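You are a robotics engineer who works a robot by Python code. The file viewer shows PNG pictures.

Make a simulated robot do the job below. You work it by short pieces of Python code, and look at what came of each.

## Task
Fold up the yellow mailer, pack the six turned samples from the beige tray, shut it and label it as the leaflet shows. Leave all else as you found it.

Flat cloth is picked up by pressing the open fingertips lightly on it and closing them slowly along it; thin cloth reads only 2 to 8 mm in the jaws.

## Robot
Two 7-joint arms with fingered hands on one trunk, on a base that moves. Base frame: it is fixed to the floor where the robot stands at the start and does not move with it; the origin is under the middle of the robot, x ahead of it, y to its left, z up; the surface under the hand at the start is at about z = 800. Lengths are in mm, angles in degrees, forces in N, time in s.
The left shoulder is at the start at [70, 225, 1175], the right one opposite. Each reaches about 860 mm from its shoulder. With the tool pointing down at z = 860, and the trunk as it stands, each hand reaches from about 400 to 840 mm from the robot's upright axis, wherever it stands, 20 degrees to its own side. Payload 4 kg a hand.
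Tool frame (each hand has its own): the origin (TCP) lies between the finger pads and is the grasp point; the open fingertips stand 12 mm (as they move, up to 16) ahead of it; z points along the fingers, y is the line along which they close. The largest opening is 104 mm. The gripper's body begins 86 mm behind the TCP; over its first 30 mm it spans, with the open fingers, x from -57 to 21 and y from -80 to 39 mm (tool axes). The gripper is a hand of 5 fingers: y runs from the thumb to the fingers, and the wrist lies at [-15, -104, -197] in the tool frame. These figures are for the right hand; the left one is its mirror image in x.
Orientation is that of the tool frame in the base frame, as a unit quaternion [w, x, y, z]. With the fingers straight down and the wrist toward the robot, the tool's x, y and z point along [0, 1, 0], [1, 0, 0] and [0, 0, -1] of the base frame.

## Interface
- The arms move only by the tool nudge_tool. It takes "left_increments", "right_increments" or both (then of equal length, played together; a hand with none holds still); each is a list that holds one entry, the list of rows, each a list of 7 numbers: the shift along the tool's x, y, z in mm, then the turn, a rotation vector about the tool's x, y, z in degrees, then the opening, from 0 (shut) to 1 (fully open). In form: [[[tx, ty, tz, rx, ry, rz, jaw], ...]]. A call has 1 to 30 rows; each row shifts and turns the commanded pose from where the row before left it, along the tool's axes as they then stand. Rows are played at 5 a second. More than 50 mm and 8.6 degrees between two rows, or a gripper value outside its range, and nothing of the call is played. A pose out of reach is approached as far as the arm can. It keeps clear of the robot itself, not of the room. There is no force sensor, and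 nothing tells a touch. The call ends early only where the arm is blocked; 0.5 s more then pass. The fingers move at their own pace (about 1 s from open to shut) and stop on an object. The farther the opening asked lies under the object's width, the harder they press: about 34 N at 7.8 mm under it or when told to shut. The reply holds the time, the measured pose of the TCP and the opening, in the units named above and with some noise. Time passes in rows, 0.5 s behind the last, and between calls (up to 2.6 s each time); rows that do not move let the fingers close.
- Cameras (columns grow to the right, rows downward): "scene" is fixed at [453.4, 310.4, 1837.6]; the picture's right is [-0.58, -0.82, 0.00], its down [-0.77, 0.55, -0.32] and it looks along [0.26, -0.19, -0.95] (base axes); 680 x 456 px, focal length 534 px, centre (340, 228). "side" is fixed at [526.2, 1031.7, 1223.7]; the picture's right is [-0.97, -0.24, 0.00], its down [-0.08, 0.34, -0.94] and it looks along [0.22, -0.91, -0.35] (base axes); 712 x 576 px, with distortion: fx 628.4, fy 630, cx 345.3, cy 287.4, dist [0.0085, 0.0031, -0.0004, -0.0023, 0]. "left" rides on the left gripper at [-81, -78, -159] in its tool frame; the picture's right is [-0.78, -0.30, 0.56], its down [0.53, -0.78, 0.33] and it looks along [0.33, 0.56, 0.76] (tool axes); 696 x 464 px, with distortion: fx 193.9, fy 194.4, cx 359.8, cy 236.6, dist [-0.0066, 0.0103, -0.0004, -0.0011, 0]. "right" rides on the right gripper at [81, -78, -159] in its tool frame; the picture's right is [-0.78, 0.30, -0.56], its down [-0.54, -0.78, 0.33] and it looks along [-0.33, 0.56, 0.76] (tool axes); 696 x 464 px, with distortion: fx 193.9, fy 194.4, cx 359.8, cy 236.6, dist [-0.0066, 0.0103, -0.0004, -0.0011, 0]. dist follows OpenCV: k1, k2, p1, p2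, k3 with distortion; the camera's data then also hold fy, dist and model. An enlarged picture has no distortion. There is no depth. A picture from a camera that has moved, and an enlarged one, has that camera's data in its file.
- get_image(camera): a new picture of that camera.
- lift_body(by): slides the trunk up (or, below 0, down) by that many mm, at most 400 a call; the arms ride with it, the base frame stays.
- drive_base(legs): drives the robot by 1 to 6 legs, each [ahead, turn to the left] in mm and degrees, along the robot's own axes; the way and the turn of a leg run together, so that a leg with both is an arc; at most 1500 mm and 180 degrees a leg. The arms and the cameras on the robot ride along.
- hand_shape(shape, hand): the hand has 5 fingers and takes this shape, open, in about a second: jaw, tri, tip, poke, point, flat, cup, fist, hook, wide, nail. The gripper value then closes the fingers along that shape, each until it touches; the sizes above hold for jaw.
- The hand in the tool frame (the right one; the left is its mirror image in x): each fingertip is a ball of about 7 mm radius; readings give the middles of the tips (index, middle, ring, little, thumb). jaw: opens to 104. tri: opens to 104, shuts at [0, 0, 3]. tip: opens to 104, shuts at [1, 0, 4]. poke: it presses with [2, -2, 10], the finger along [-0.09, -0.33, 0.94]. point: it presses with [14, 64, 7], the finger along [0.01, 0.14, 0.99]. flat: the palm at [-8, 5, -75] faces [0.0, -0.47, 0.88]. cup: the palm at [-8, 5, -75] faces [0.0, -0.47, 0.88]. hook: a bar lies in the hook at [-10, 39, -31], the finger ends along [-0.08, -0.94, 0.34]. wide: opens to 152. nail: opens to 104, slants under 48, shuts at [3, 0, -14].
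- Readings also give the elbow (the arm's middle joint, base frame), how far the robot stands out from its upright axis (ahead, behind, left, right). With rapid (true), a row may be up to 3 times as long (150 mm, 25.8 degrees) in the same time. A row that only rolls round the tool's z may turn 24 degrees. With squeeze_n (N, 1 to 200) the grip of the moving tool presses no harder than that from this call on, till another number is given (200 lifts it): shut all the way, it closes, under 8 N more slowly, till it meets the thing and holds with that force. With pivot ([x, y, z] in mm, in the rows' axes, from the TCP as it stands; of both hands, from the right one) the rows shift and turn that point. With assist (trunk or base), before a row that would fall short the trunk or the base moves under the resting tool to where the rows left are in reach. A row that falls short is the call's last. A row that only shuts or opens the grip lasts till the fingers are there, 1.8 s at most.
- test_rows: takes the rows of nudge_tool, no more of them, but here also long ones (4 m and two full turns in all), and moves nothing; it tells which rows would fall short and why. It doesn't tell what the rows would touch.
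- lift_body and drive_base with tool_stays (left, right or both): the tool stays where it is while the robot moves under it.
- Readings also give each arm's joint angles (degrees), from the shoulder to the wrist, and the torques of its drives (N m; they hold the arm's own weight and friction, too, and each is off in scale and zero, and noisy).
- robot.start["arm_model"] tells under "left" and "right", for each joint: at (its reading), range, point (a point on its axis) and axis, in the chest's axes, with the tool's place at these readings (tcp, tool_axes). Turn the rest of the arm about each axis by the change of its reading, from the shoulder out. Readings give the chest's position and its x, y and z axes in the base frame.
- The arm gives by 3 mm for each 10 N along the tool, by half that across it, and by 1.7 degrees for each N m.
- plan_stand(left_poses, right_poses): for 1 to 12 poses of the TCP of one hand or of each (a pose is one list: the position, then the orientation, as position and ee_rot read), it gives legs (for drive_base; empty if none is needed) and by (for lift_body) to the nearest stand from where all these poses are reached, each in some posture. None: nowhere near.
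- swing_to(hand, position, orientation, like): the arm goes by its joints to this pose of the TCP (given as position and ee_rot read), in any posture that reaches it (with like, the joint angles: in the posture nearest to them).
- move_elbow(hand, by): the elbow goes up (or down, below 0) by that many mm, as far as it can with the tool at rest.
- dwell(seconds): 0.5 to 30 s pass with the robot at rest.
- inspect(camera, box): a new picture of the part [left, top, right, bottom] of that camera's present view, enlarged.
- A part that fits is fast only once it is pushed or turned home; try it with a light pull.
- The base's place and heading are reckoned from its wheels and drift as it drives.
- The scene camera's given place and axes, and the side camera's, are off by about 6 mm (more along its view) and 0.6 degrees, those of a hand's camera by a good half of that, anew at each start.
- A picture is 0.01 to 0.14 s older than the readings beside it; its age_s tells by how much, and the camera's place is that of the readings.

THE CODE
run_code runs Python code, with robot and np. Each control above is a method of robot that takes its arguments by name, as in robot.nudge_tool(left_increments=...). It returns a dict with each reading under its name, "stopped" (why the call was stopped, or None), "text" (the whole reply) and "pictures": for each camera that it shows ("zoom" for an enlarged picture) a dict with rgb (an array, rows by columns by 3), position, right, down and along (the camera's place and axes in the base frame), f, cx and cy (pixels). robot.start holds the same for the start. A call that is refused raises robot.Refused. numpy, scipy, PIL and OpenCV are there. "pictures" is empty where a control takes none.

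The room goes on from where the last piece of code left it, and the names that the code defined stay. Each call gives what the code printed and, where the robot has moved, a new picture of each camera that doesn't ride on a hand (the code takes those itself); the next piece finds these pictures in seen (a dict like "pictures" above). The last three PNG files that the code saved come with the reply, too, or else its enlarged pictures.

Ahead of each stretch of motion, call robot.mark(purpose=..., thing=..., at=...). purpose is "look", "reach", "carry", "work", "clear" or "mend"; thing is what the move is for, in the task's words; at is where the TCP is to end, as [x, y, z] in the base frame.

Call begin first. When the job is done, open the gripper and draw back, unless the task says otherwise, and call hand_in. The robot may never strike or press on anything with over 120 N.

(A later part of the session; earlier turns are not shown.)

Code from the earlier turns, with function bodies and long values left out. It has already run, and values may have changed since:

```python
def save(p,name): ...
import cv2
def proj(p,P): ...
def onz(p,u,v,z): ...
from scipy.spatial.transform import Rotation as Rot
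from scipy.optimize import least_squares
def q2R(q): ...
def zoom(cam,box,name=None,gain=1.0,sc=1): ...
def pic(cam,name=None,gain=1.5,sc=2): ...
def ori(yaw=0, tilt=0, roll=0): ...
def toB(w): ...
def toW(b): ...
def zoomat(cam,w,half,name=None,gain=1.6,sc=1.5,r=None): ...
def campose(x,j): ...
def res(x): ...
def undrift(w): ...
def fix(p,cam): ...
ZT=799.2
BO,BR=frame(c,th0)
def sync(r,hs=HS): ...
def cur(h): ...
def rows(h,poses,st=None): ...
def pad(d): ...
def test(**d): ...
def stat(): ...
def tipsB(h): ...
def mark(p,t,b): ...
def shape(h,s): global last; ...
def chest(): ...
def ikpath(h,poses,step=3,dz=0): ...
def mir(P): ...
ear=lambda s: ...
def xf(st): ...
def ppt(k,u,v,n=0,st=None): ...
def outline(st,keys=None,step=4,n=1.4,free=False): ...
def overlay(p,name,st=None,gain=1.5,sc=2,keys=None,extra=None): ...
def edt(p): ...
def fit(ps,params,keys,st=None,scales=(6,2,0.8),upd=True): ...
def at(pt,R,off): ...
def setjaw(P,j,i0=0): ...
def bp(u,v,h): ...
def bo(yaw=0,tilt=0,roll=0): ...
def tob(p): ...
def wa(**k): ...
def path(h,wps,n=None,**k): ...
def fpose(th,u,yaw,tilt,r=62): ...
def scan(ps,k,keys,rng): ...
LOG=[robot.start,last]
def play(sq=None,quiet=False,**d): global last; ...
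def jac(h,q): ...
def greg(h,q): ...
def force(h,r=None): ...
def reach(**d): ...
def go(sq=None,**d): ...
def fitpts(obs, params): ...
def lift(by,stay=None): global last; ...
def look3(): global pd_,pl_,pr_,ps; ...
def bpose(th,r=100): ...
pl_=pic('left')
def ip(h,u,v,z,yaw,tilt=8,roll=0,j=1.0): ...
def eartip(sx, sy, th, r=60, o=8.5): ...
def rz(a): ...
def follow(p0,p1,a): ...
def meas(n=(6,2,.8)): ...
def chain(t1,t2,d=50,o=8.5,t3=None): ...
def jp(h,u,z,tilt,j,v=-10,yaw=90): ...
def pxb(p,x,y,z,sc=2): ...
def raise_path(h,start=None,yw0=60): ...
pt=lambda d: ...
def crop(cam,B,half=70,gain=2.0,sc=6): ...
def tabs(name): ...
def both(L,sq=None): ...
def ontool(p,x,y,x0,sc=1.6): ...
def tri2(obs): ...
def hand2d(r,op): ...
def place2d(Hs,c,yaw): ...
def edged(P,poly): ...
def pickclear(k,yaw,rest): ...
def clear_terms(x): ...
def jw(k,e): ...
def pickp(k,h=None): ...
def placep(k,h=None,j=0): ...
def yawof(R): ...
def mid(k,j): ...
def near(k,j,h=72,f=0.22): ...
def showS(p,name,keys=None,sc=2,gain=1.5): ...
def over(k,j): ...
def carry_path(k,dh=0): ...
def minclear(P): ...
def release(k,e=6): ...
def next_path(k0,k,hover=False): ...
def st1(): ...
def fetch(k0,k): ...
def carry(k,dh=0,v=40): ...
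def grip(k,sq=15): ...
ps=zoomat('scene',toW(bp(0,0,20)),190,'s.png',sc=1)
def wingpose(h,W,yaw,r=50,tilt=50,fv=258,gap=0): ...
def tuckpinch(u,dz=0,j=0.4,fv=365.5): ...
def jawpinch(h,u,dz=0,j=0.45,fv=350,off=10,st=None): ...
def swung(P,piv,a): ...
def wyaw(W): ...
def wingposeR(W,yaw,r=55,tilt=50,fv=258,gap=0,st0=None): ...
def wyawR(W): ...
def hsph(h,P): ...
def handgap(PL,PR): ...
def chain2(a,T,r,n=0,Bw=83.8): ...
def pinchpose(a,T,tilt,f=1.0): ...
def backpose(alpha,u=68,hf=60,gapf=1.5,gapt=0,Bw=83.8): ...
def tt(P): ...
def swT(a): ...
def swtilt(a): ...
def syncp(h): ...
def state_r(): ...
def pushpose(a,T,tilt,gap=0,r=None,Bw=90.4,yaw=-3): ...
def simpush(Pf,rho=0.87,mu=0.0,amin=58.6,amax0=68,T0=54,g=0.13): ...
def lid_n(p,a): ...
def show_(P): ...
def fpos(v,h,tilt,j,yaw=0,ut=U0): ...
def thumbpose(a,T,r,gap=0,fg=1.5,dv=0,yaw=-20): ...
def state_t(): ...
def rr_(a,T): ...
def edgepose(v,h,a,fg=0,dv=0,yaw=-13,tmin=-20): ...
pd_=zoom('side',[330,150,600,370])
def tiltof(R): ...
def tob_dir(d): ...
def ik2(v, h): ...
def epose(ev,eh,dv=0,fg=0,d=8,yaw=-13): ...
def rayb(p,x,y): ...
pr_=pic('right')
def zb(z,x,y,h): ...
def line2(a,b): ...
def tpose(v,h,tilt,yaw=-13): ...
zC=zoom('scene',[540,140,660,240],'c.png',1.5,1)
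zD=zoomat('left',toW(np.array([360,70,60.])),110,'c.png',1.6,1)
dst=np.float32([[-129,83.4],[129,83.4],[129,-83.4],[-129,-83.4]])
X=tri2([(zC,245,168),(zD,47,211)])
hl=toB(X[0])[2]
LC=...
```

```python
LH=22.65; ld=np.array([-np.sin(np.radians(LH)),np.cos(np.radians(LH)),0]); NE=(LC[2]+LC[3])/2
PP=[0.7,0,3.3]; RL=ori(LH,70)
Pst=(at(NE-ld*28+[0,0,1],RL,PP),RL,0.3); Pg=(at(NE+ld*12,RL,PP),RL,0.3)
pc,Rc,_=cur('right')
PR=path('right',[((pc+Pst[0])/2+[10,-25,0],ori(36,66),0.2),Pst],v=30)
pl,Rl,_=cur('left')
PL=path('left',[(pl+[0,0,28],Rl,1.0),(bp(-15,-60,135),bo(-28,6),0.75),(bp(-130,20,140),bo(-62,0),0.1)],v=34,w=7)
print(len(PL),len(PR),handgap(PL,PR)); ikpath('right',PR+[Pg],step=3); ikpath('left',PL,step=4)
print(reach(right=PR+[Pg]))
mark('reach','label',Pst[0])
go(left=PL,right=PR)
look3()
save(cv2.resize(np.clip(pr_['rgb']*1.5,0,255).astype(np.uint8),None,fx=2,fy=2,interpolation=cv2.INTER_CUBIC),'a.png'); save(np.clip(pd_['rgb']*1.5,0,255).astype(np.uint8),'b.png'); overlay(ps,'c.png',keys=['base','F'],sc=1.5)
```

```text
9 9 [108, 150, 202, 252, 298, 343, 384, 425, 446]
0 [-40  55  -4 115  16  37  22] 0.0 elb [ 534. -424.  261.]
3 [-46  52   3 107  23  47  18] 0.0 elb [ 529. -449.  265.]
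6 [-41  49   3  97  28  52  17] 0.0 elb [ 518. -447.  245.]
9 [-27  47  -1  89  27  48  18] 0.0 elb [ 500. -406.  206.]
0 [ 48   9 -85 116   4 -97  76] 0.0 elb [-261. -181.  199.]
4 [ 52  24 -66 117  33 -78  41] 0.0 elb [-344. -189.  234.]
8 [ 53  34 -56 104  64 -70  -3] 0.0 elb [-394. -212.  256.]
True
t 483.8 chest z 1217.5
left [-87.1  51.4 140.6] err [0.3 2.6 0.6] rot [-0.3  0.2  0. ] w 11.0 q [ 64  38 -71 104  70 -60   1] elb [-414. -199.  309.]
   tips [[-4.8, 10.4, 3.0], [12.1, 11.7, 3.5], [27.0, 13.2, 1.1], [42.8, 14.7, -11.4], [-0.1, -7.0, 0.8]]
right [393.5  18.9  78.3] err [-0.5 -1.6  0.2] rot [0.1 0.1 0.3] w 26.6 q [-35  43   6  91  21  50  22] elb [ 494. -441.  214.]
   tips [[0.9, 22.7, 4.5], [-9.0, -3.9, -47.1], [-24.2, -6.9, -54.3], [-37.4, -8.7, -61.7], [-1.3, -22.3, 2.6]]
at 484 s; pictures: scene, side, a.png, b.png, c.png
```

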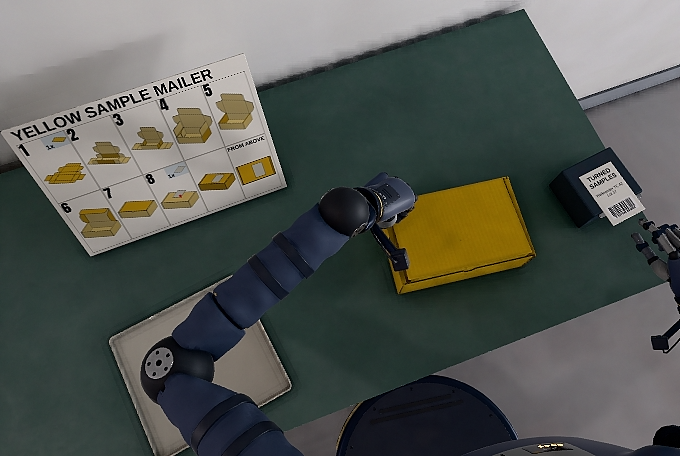

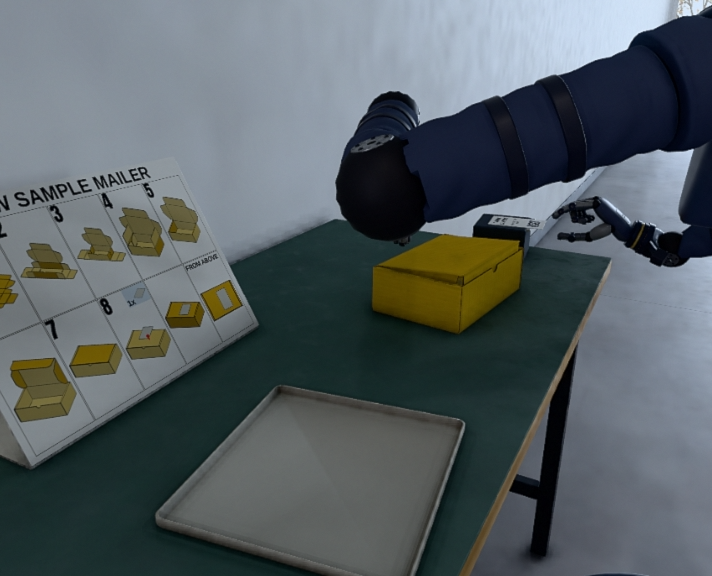

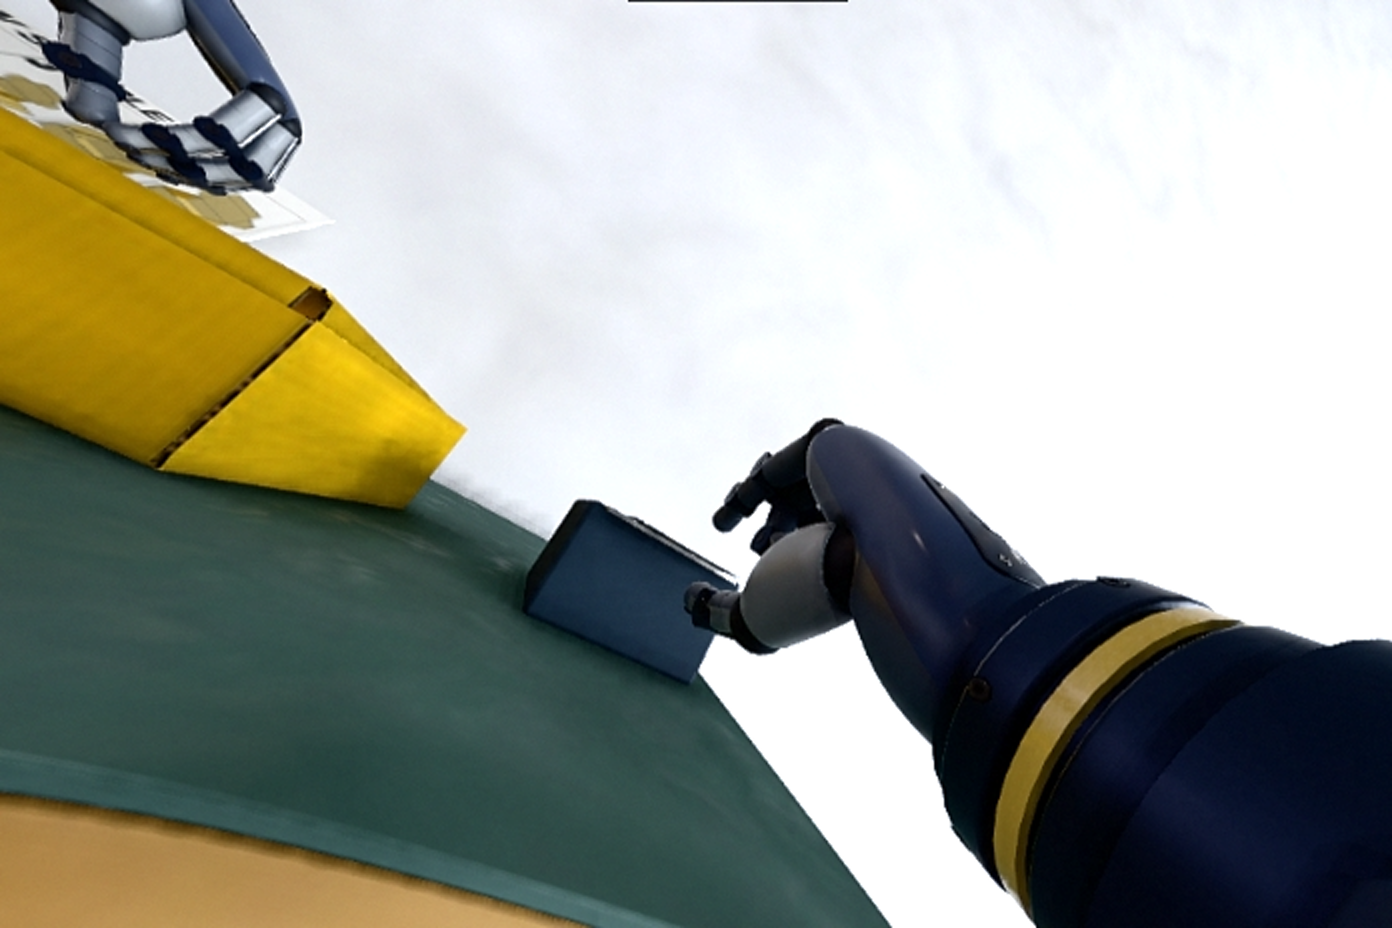

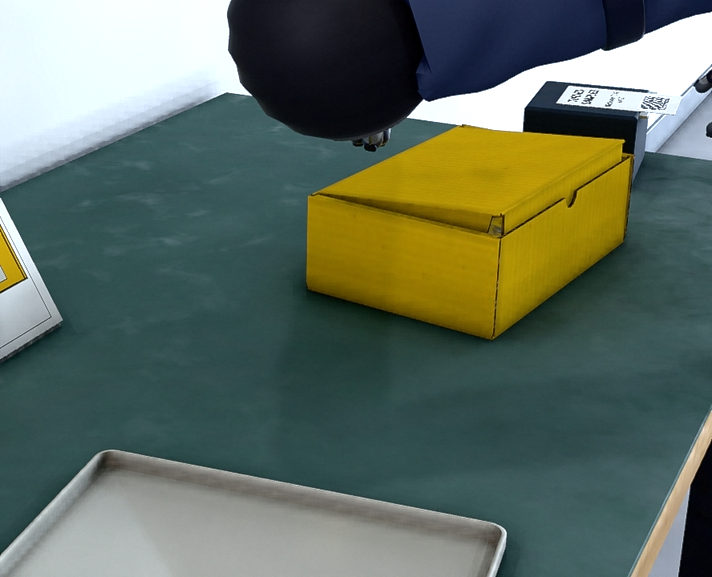

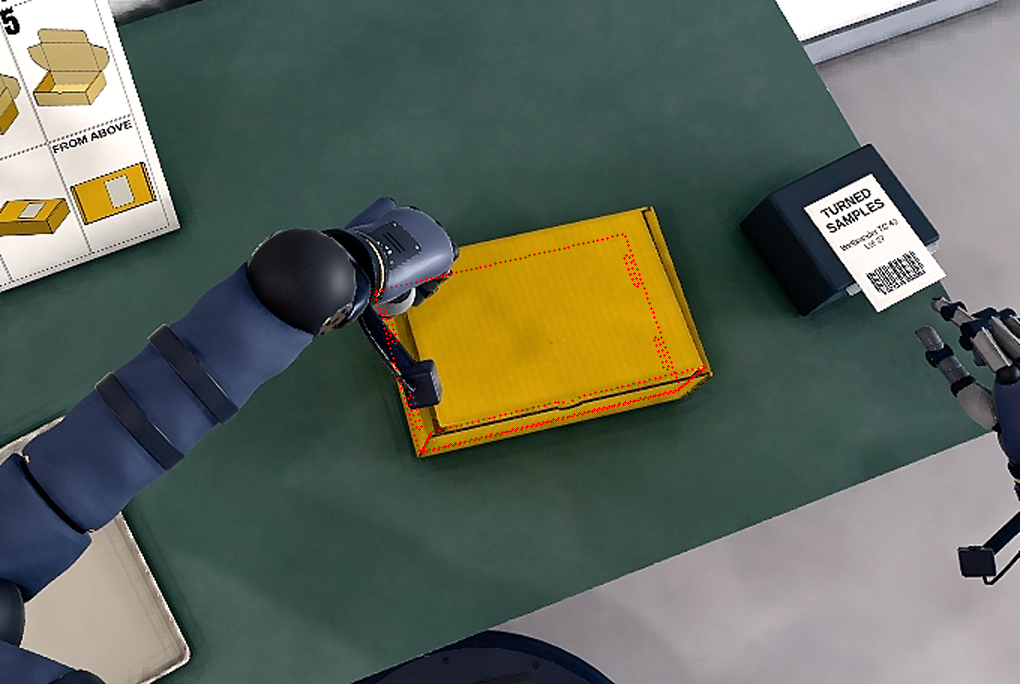

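```python
zs=zoom('side',[365,225,535,340],'a.png',1.8,1); zr=zoom('right',[60,100,260,270],'b.png',1.6,1); save(cv2.resize(np.clip(pl_['rgb']*1.5,0,255).astype(np.uint8),None,fx=2,fy=2,interpolation=cv2.INTER_CUBIC),'c.png')
```

```text
at 484 s; pictures: a.png, b.png, c.png
```

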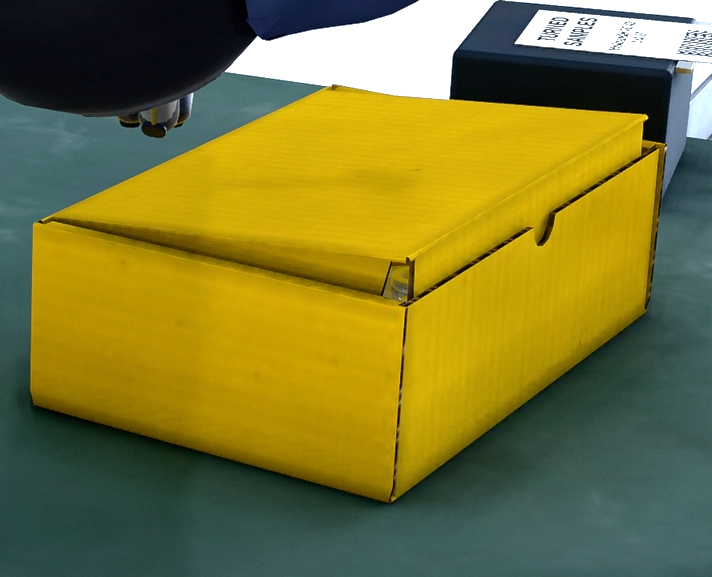

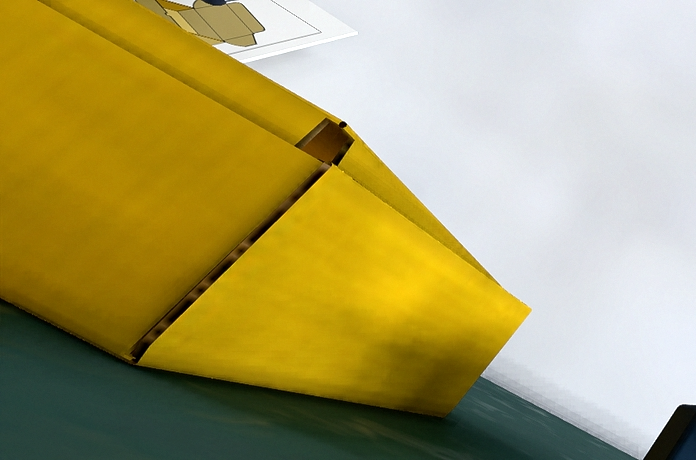

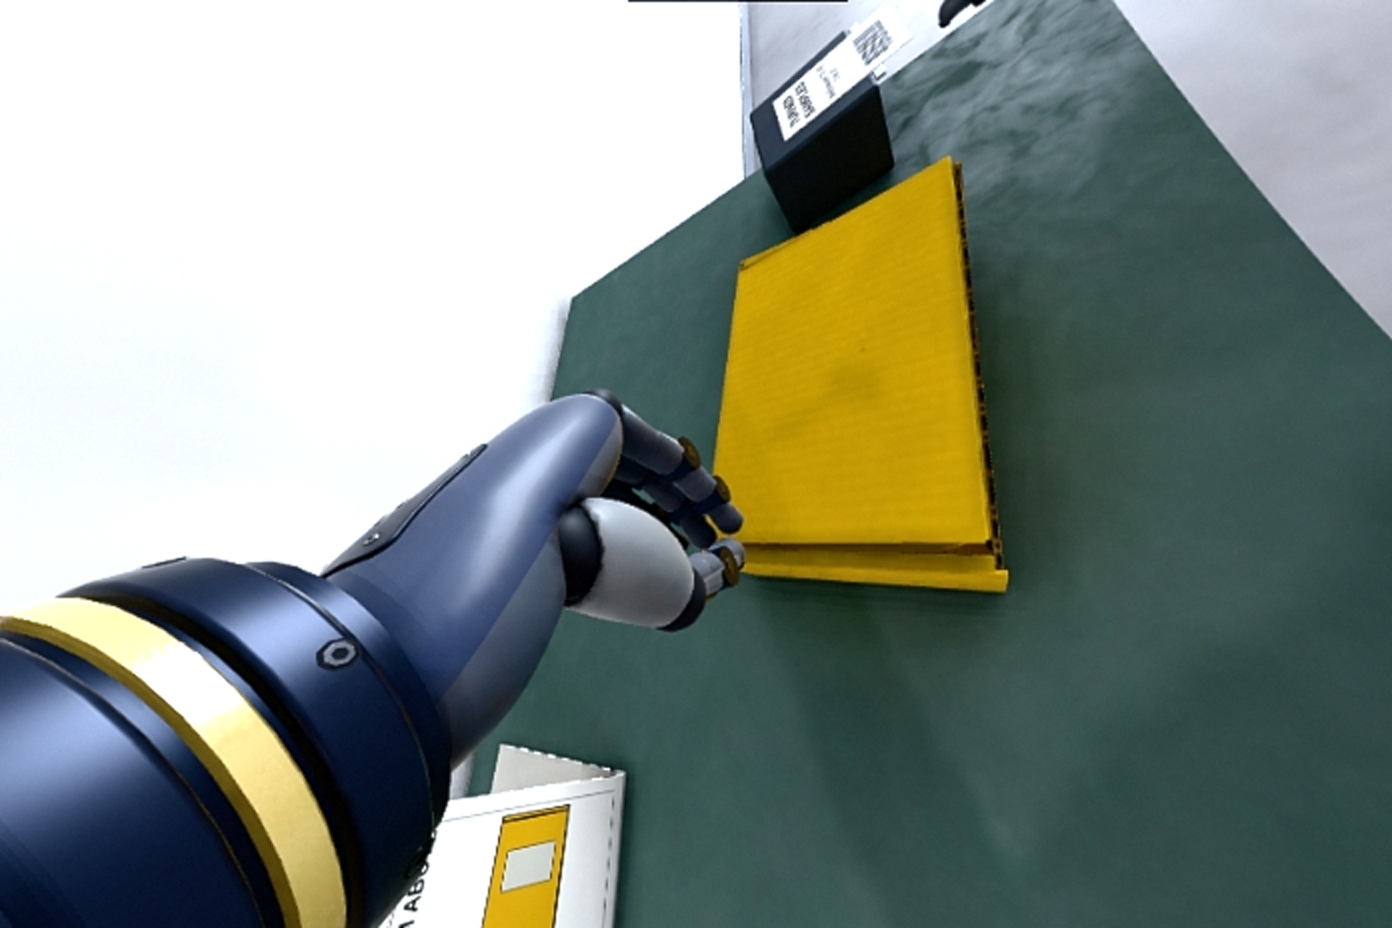

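```python
z1=zoom('side',[445,265,485,305],'a.png',1.8,1); z2=zoom('right',[135,135,180,175],'b.png',1.8,1); z3=zoom('left',[450,220,530,310],'c.png',1.8,1)
print(len(LOG))
```

```text
127
at 484 s; pictures: a.png, b.png, c.png
```

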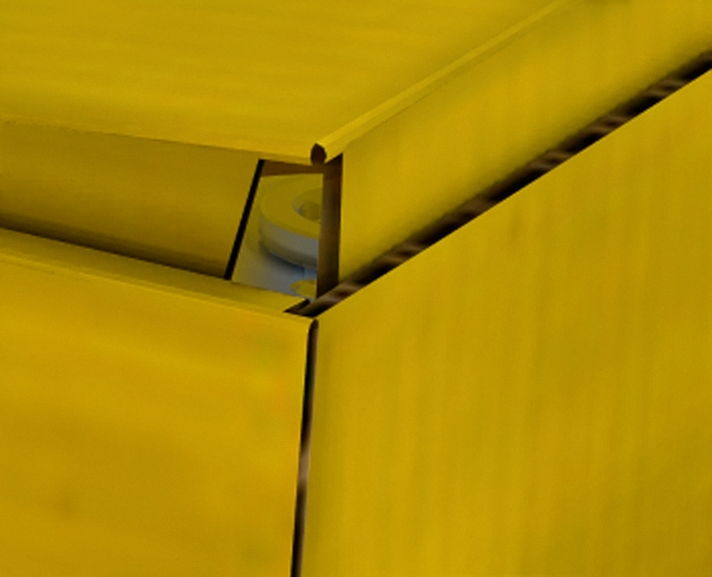

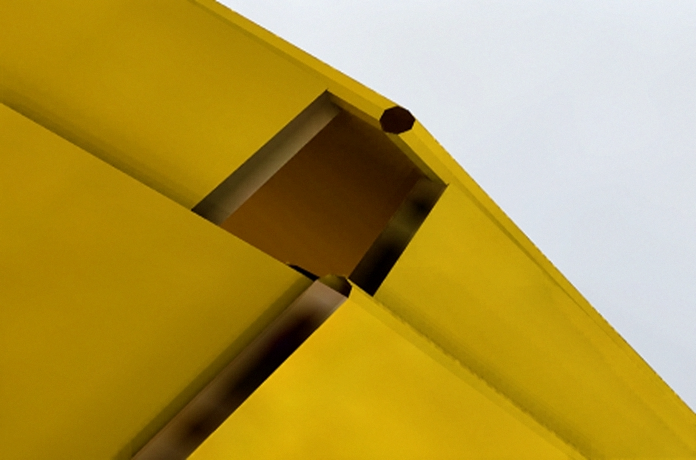

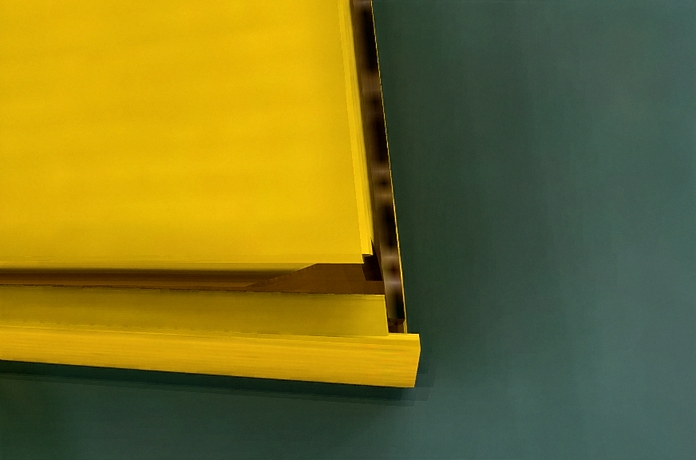

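```python
print('front outer top',zb(pl_,961/2,167/2,79.4),zb(z3,405,330,79.4),zb(z3,373,5,79.4),'scene',zb(ps,713/1.5,374/1.5,79.4),zb(ps,432/1.5,436/1.5,79.4))
Rp=bo(-62,0)
pl,Rl,_=cur('left')
PL=path('left',[(bp(-55,-45,128),Rp,0.1),(bp(-5,-71,112),Rp,0.1)],v=36); PL+=path('left',[(bp(-5,-72,73),Rp,0.1)],n=6,start=PL[-1]); PL+=[PL[-1]]*6
print(min(handgap(PL,[cur('right')]))); ikpath('left',PL,step=6)
mark('mend','lid of the mailer',PL[-1][0])
go(left=PL); print(force('left')); print(np.round(tob(tipsB('left')),1))
zs=zoom('side',[365,225,535,340],'a.png',1.8,1); zr=zoom('right',[60,100,260,270],'b.png',1.6,1); zl=zoom('left',[330,100,530,380],'c.png',1.6,1)
```

```text
front outer top [124.7 -90.5  79.4] [-127.4  -85.5   79.4] [-66.8 -87.1  79.4] scene [129.3 -88.   79.4] [-126.1  -83.    79.4]
295
0 [ 64  38 -72 107  68 -60   5] 0.0 elb [-413. -199.  304.]
6 [ 61  22 -80 111  48 -65  27] 0.0 elb [-337. -159.  271.]
12 [ 57  22 -81 109  45 -61  26] 0.0 elb [-335. -169.  252.]
17 [ 57  22 -81 109  45 -61  26] 0.0 elb [-335. -169.  252.]
t 487.9 chest z 1218.0
left [ 51.7 -20.9  88.9] err [ 0.3 -0.1 15.9] rot [ 0.4 -0.3 -0.2] w 9.5 q [ 58  22 -79 110  46 -63  25] elb [-336. -166.  254.]
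   tips [[-5.4, 11.2, 4.1], [11.0, 12.3, 4.3], [27.0, 13.2, 1.1], [42.8, 14.7, -11.4], [0.2, -12.7, 3.1]]
right [392.8  17.2  79.9] err [-1.2 -3.4  1.8] rot [0.3 0.1 0.4] w 26.6 q [-35  43   6  91  21  50  22] elb [ 494. -441.  214.]
   tips [[0.9, 22.7, 4.5], [-9.0, -3.9, -47.1], [-24.2, -6.9, -54.3], [-37.4, -8.7, -61.7], [-1.3, -22.3, 2.6]]
[  2.5   2.5 -27.9]
[[  7.8 -71.7  84.9]
 [  1.1 -56.7  84.7]
 [ -5.6 -42.1  88. ]
 [-11.7 -27.5 100.5]
 [-16.  -77.9  85.7]]
at 488 s; pictures: scene, side, a.png, b.png, c.png
```

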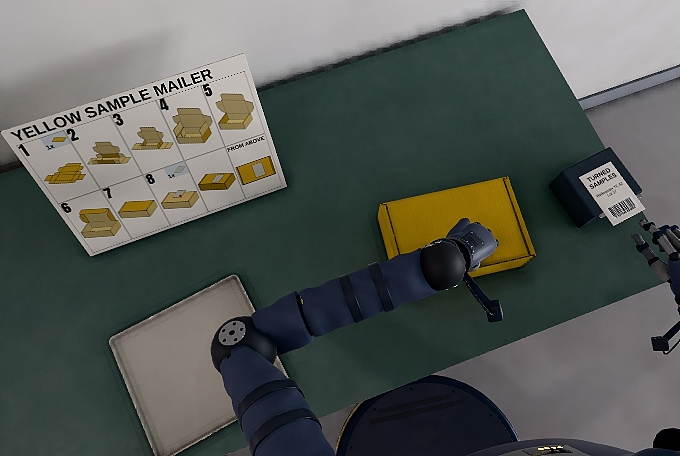

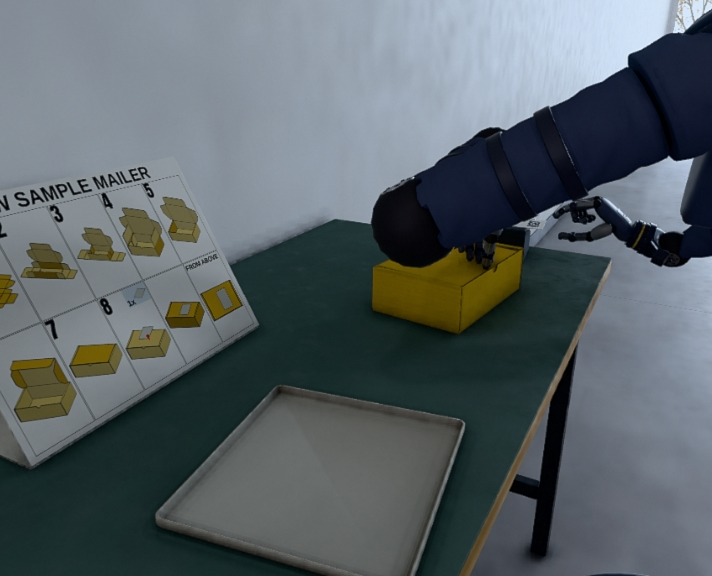

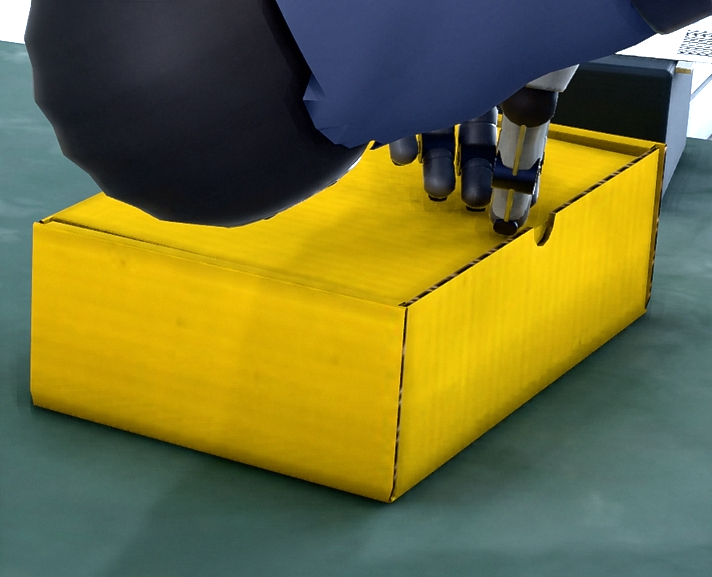

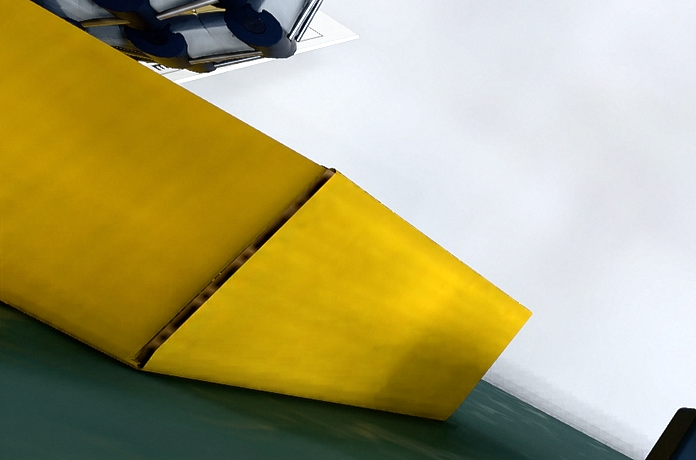

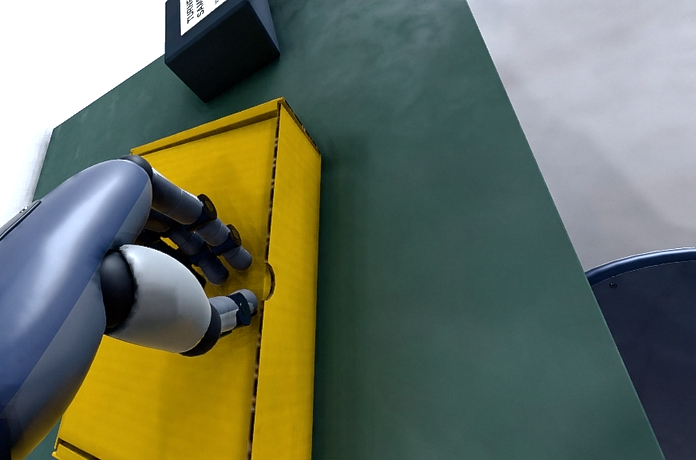

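```python
mark('work','lid of the mailer',cur('left')[0])
last=robot.dwell(seconds=4)
PL=path('left',[(bp(-5,-72,92),Rp,0.1)],n=4); PL+=path('left',[(bp(-22,-66,125),Rp,0.1)],n=4,start=PL[-1])
mark('clear','lid of the mailer',PL[-1][0])
go(left=PL)
zs=zoom('side',[365,225,535,340],'a.png',1.8,1); zr=zoom('right',[60,100,260,270],'b.png',1.6,1)
```

```text
t 493.9 chest z 1217.7
left [ 34.3 -16.9 124.5] err [ 0.7  0.8 -0.5] rot [-0.2  0.  -0.1] w 9.6 q [ 61  24 -76 113  51 -67  25] elb [-349. -164.  270.]
   tips [[-5.7, 11.9, 3.7], [11.2, 13.1, 3.4], [27.0, 13.2, 1.1], [42.8, 14.7, -11.4], [0.3, -12.9, 2.6]]
right [393.   19.1  78.8] err [-1.  -1.4  0.7] rot [0.2 0.2 0.4] w 26.6 q [-35  43   7  91  21  50  22] elb [ 494. -441.  214.]
   tips [[0.9, 22.7, 4.5], [-9.0, -3.9, -47.1], [-24.2, -6.9, -54.3], [-37.4, -8.7, -61.7], [-1.3, -22.3, 2.6]]
at 494 s; pictures: scene, side, a.png, b.png
```

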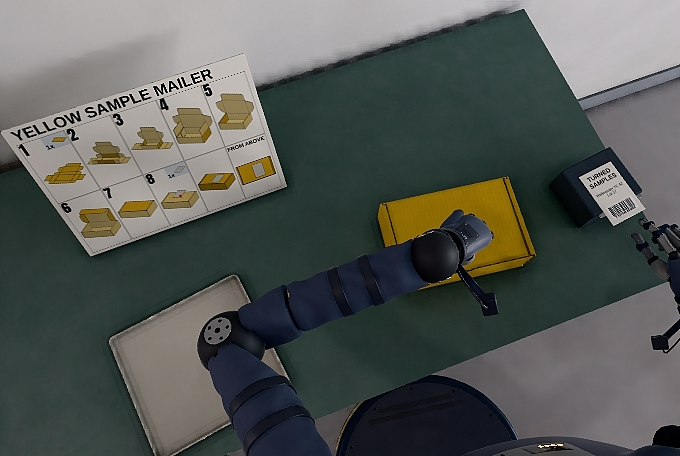

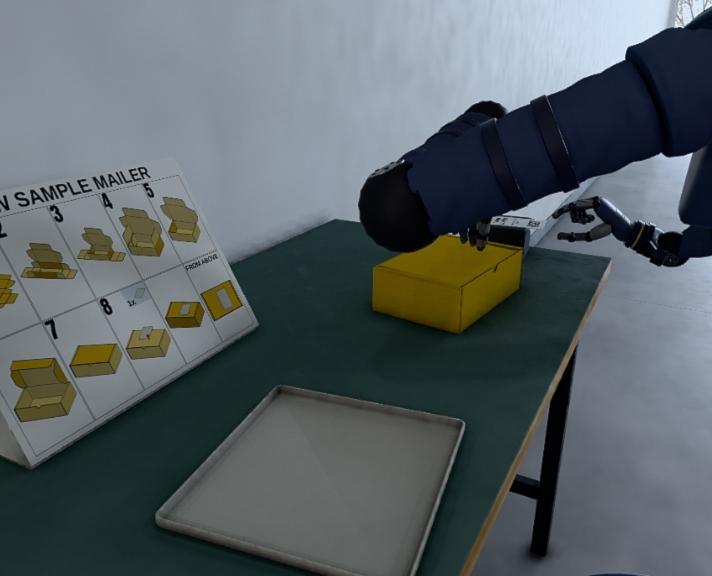

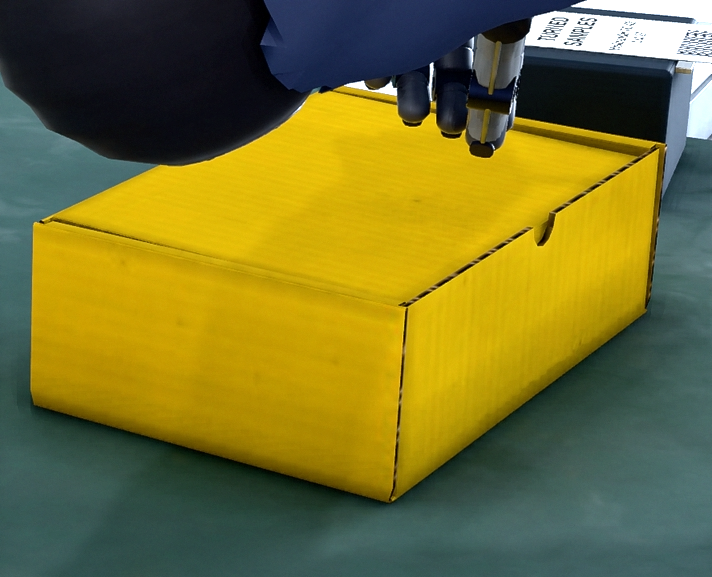

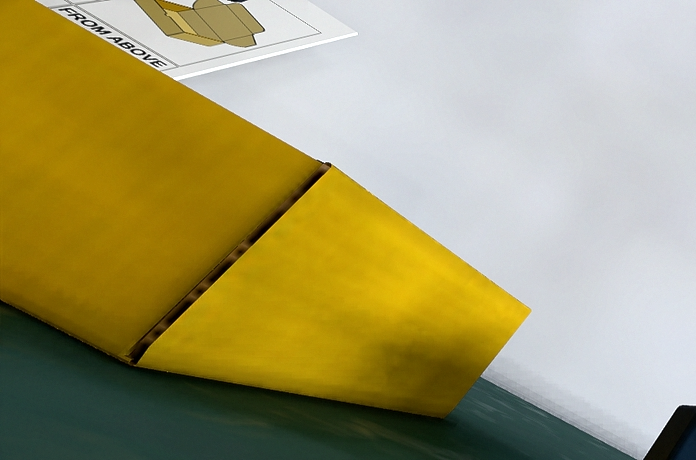

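```python
zr=zoom('right',[280,230,400,330],'a.png',1.6,1); zs2=zoom('side',[480,190,620,260],'b.png',1.5,1); zC=zoom('scene',[570,150,680,270],'c.png',1.5,1)
for z,n in ((zr,'a.png'),(zs2,'b.png'),(zC,'c.png')):
    im=np.clip(z['rgb']*1.5,0,255).astype(np.uint8).copy()
    for t in tipsB('right')[[0,4]]:
        x,y=proj(z,toW(t)[None])[0]; r=7*z['f']/np.linalg.norm(toW(t)-z['position']); cv2.circle(im,(int(x),int(y)),int(r),(255,0,0),1)
    for x,y in proj(z,toW(LC)): cv2.circle(im,(int(x),int(y)),3,(0,255,0),-1)
    save(im,n)
```

```text
at 494 s; pictures: a.png, b.png, c.png
```

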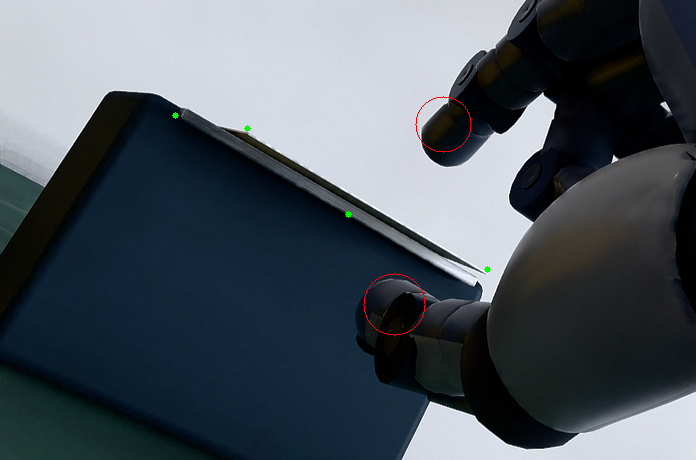

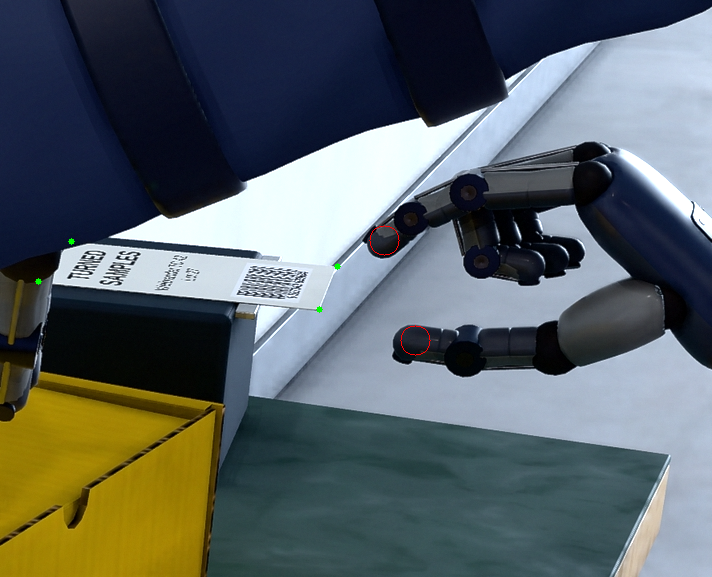

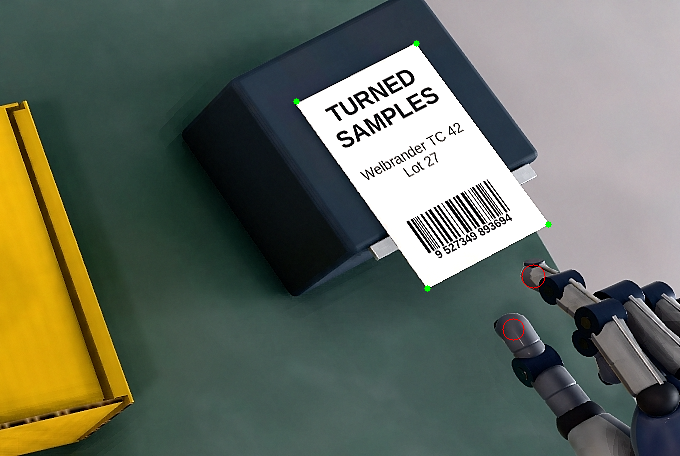

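```python
Pg=(at(NE+ld*12.5+[0,0,-0.8],RL,PP),RL,0.18)
PR=path('right',[Pg],n=5); PR+=[(Pg[0],RL,0.08),(Pg[0],RL,0.0)]+[(Pg[0],RL,0.0)]*3
mark('reach','label',Pg[0])
go(right=PR,sq=12); print(force('right'))
zr=zoom('right',[260,200,420,340],'a.png',1.6,1); zs2=zoom('side',[480,190,620,260],'b.png',1.5,1); zC=zoom('scene',[545,140,680,270],'c.png',1.5,1)
```

```text
t 497.0 chest z 1217.8
left [ 34.3 -16.8 124. ] err [ 0.8  1.  -1. ] rot [-0.1  0.2 -0.1] w 9.6 q [ 61  24 -76 113  51 -67  25] elb [-349. -164.  270.]
   tips [[-5.7, 11.9, 3.7], [11.2, 13.1, 3.4], [27.0, 13.2, 1.1], [42.8, 14.7, -11.4], [0.3, -12.9, 2.6]]
right [380.8  57.5  76.4] err [ 2.3 -0.4  0.1] rot [0.2 0.2 0.4] w 7.3 q [-27  43   2  88  20  47  23] elb [ 489. -412.  194.]
   tips [[2.0, 5.2, 1.7], [-9.2, -3.0, -57.3], [-25.2, -5.7, -63.3], [-36.6, -7.4, -69.7], [0.4, -5.7, 1.2]]
[-0.4 -0.5 -2.8]
at 497 s; pictures: scene, side, a.png, b.png, c.png
```

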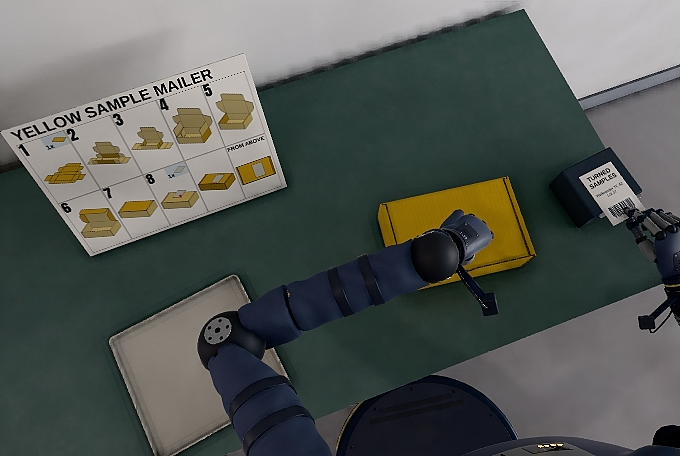

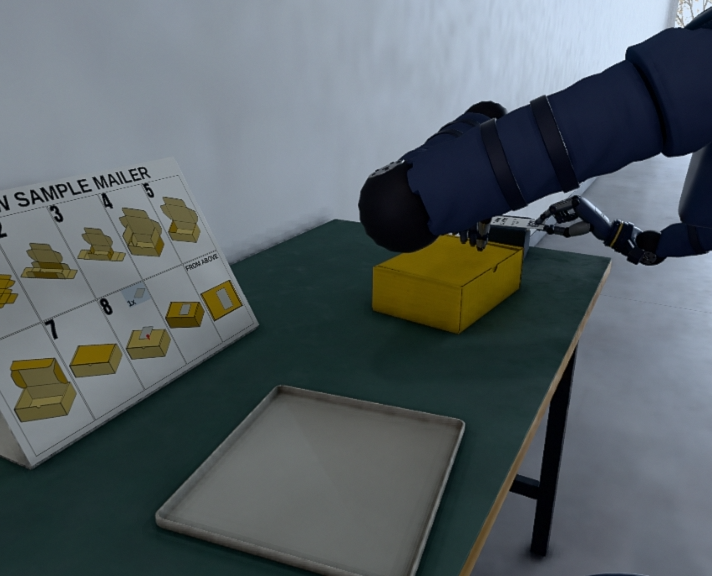

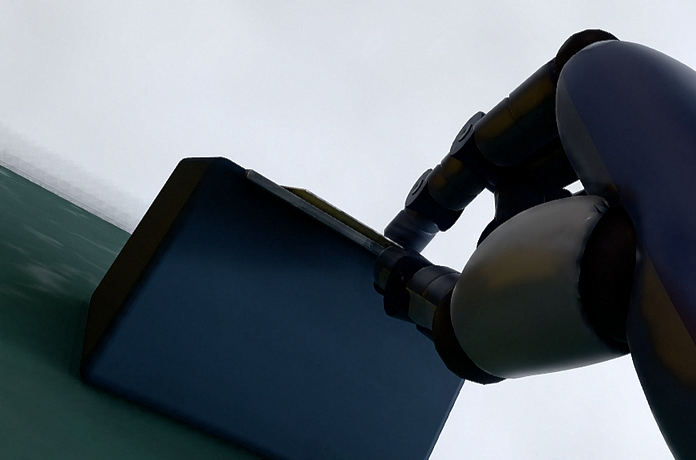

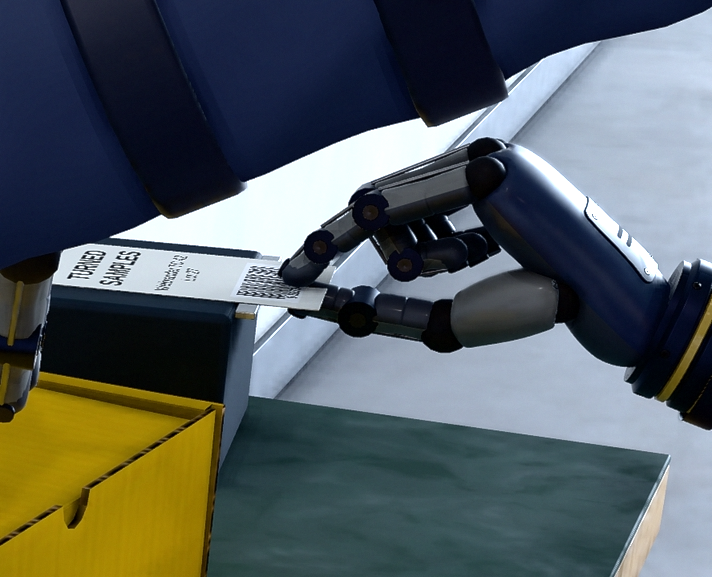

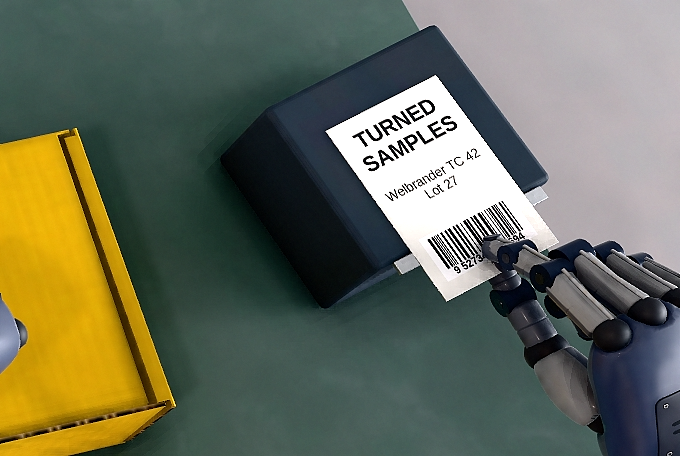

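```python
p0=cur('right')[0]
PR=path('right',[(p0+[0,0,12]+ld*0.5,RL,0),(p0+[0,0,32]+ld*2,RL,0),(p0+[0,0,75]-ld*10,RL,0)],n=9)
mark('carry','label',PR[-1][0])
go(right=PR); print(force('right'))
zr=zoom('right',[220,170,440,360],'a.png',1.6,1); zs2=zoom('side',[470,160,620,260],'b.png',1.5,1); zC=zoom('scene',[545,120,680,270],'c.png',1.5,1)
```

```text
t 499.1 chest z 1217.7
left [ 34.4 -16.9 124. ] err [ 0.8  0.9 -1. ] rot [-0.1  0.2 -0.1] w 9.6 q [ 61  24 -76 113  51 -67  25] elb [-349. -164.  270.]
   tips [[-5.7, 11.9, 3.7], [11.2, 13.1, 3.4], [27.0, 13.2, 1.1], [42.8, 14.7, -11.4], [0.3, -12.9, 2.6]]
right [381.9  47.8 151.7] err [-0.4 -0.8  0.4] rot [0.1 0.1 0.5] w 5.8 q [-37  46  14 103  24  38  24] elb [ 510. -438.  229.]
   tips [[2.0, 5.2, 1.7], [-8.3, -1.5, -58.4], [-24.9, -4.9, -64.4], [-37.0, -6.4, -69.8], [0.7, -4.8, 1.0]]
[-0.5  0.4 -1.9]
at 499 s; pictures: scene, side, a.png, b.png, c.png
```

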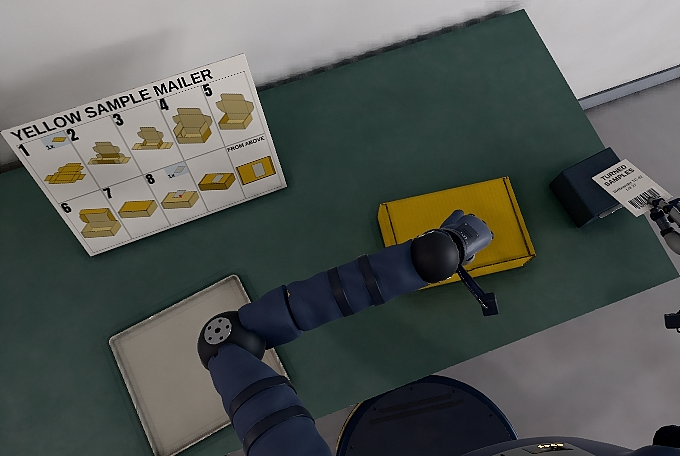

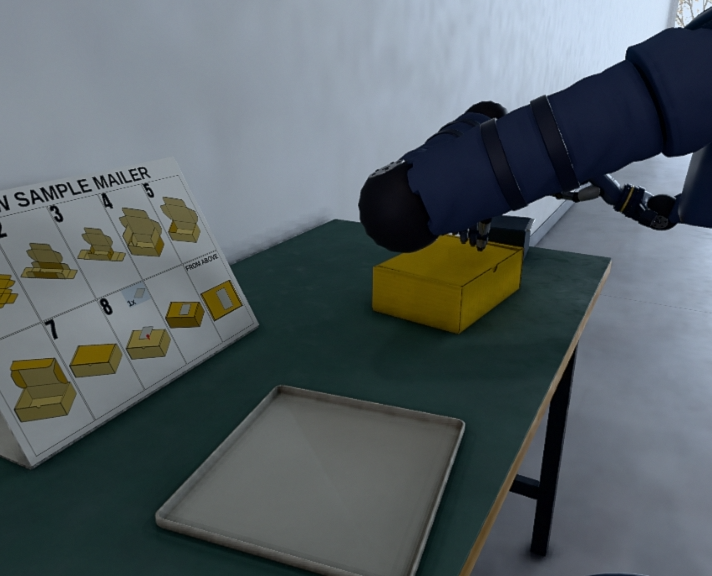

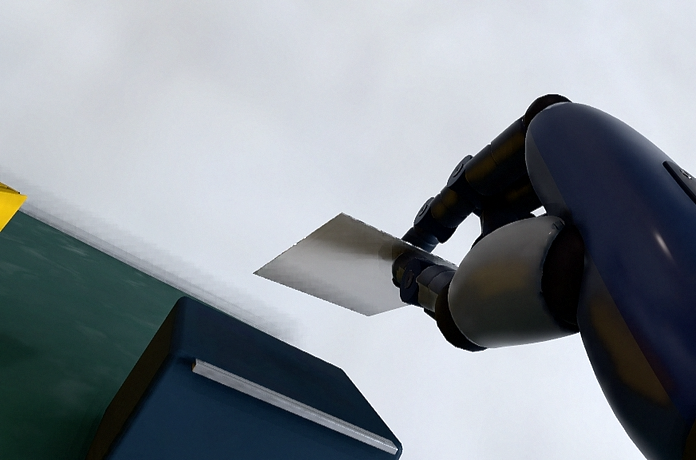

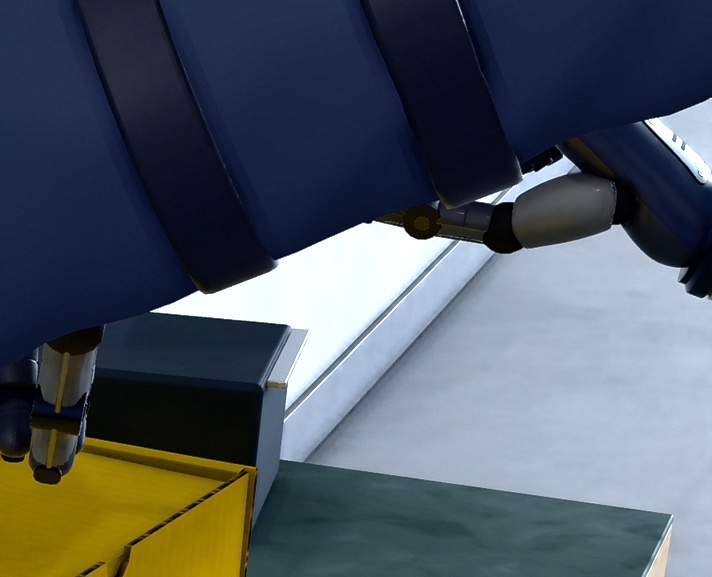

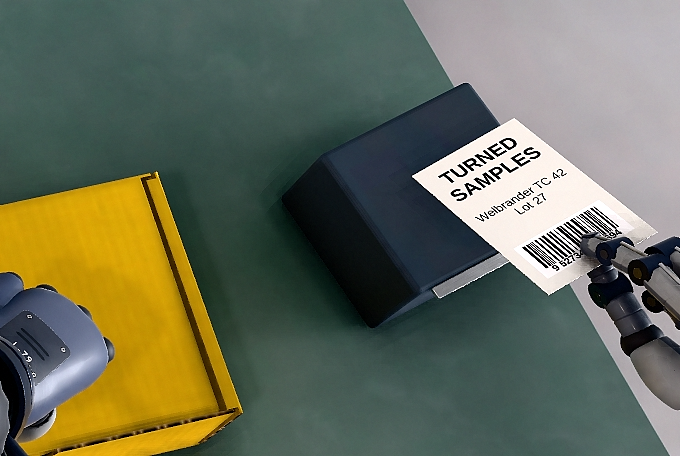

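```python
def labfit(obs,x0):
    Lm=np.array([[-38,57.3,0],[38,57.3,0],[38,-57.3,0],[-38,-57.3,0]])
    def cor(x): return x[:3]+Lm@Rot.from_euler('ZXY',x[3:],degrees=True).as_matrix().T
    def f(x):
        c=toW(cor(x)); r=[]
        for p,i,px,py in obs: r+=list((proj(p,c[i][None])[0]-[px,py])*np.linalg.norm(c[i]-p['position'])/p['f'])
        return np.array(r)
    s=least_squares(f,x0); print('label',np.round(s.x,1),'rms',round(float(np.sqrt((s.fun**2).mean())),2)); return s.x,cor(s.x)
for i,(a,b) in {0:((412,176),(253,273)),1:((515,118),(368,316)),3:((548,294),(342,212))}.items():
    X=tri2([(zC,*a),(zr,*b)]); print(i,np.round(toB(X[0]),1),X[1])
xl,cl=labfit([(zC,0,412,176),(zC,1,515,118),(zC,2,659,232),(zC,3,548,294),(zr,0,253,273),(zr,1,368,316),(zr,3,342,212)],np.array([365,90,135,22,-20,0.]))
pm=toB(np.array(last['right_position'])); Rm=BR.T@q2R(last['right_ee_rot'])
LT=(xl[:3]-pm)@Rm; LR=Rm.T@Rot.from_euler('ZXY',xl[3:],degrees=True).as_matrix(); print('centre in tool',np.round(LT,1),'corners',np.round((cl-pm)@Rm,1))
ps=zoom('scene',[350,150,560,310],'a.png',1.5,1); pl_=pic('left'); save(cv2.resize(np.clip(pl_['rgb']*1.5,0,255).astype(np.uint8),None,fx=2,fy=2,interpolation=cv2.INTER_CUBIC),'b.png')
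```

```text
0 [309.5 123.2 107.7] [0.1, 0.1]
1 [378.3 154.8 115.8] [0.6, 0.6]
3 [349.1  25.7 151.2] [0.0, 0.0]
label [363.8  90.  133.7  21.9 -22.6  -6.9] rms 0.36
centre in tool [ 0.  -1.3 49.3] corners [[ 36.5  -8.3 107.1]
 [-39.    0.3 105.9]
 [-36.5   5.8  -8.5]
 [ 39.   -2.9  -7.3]]
at 499 s; pictures: a.png, b.png
```

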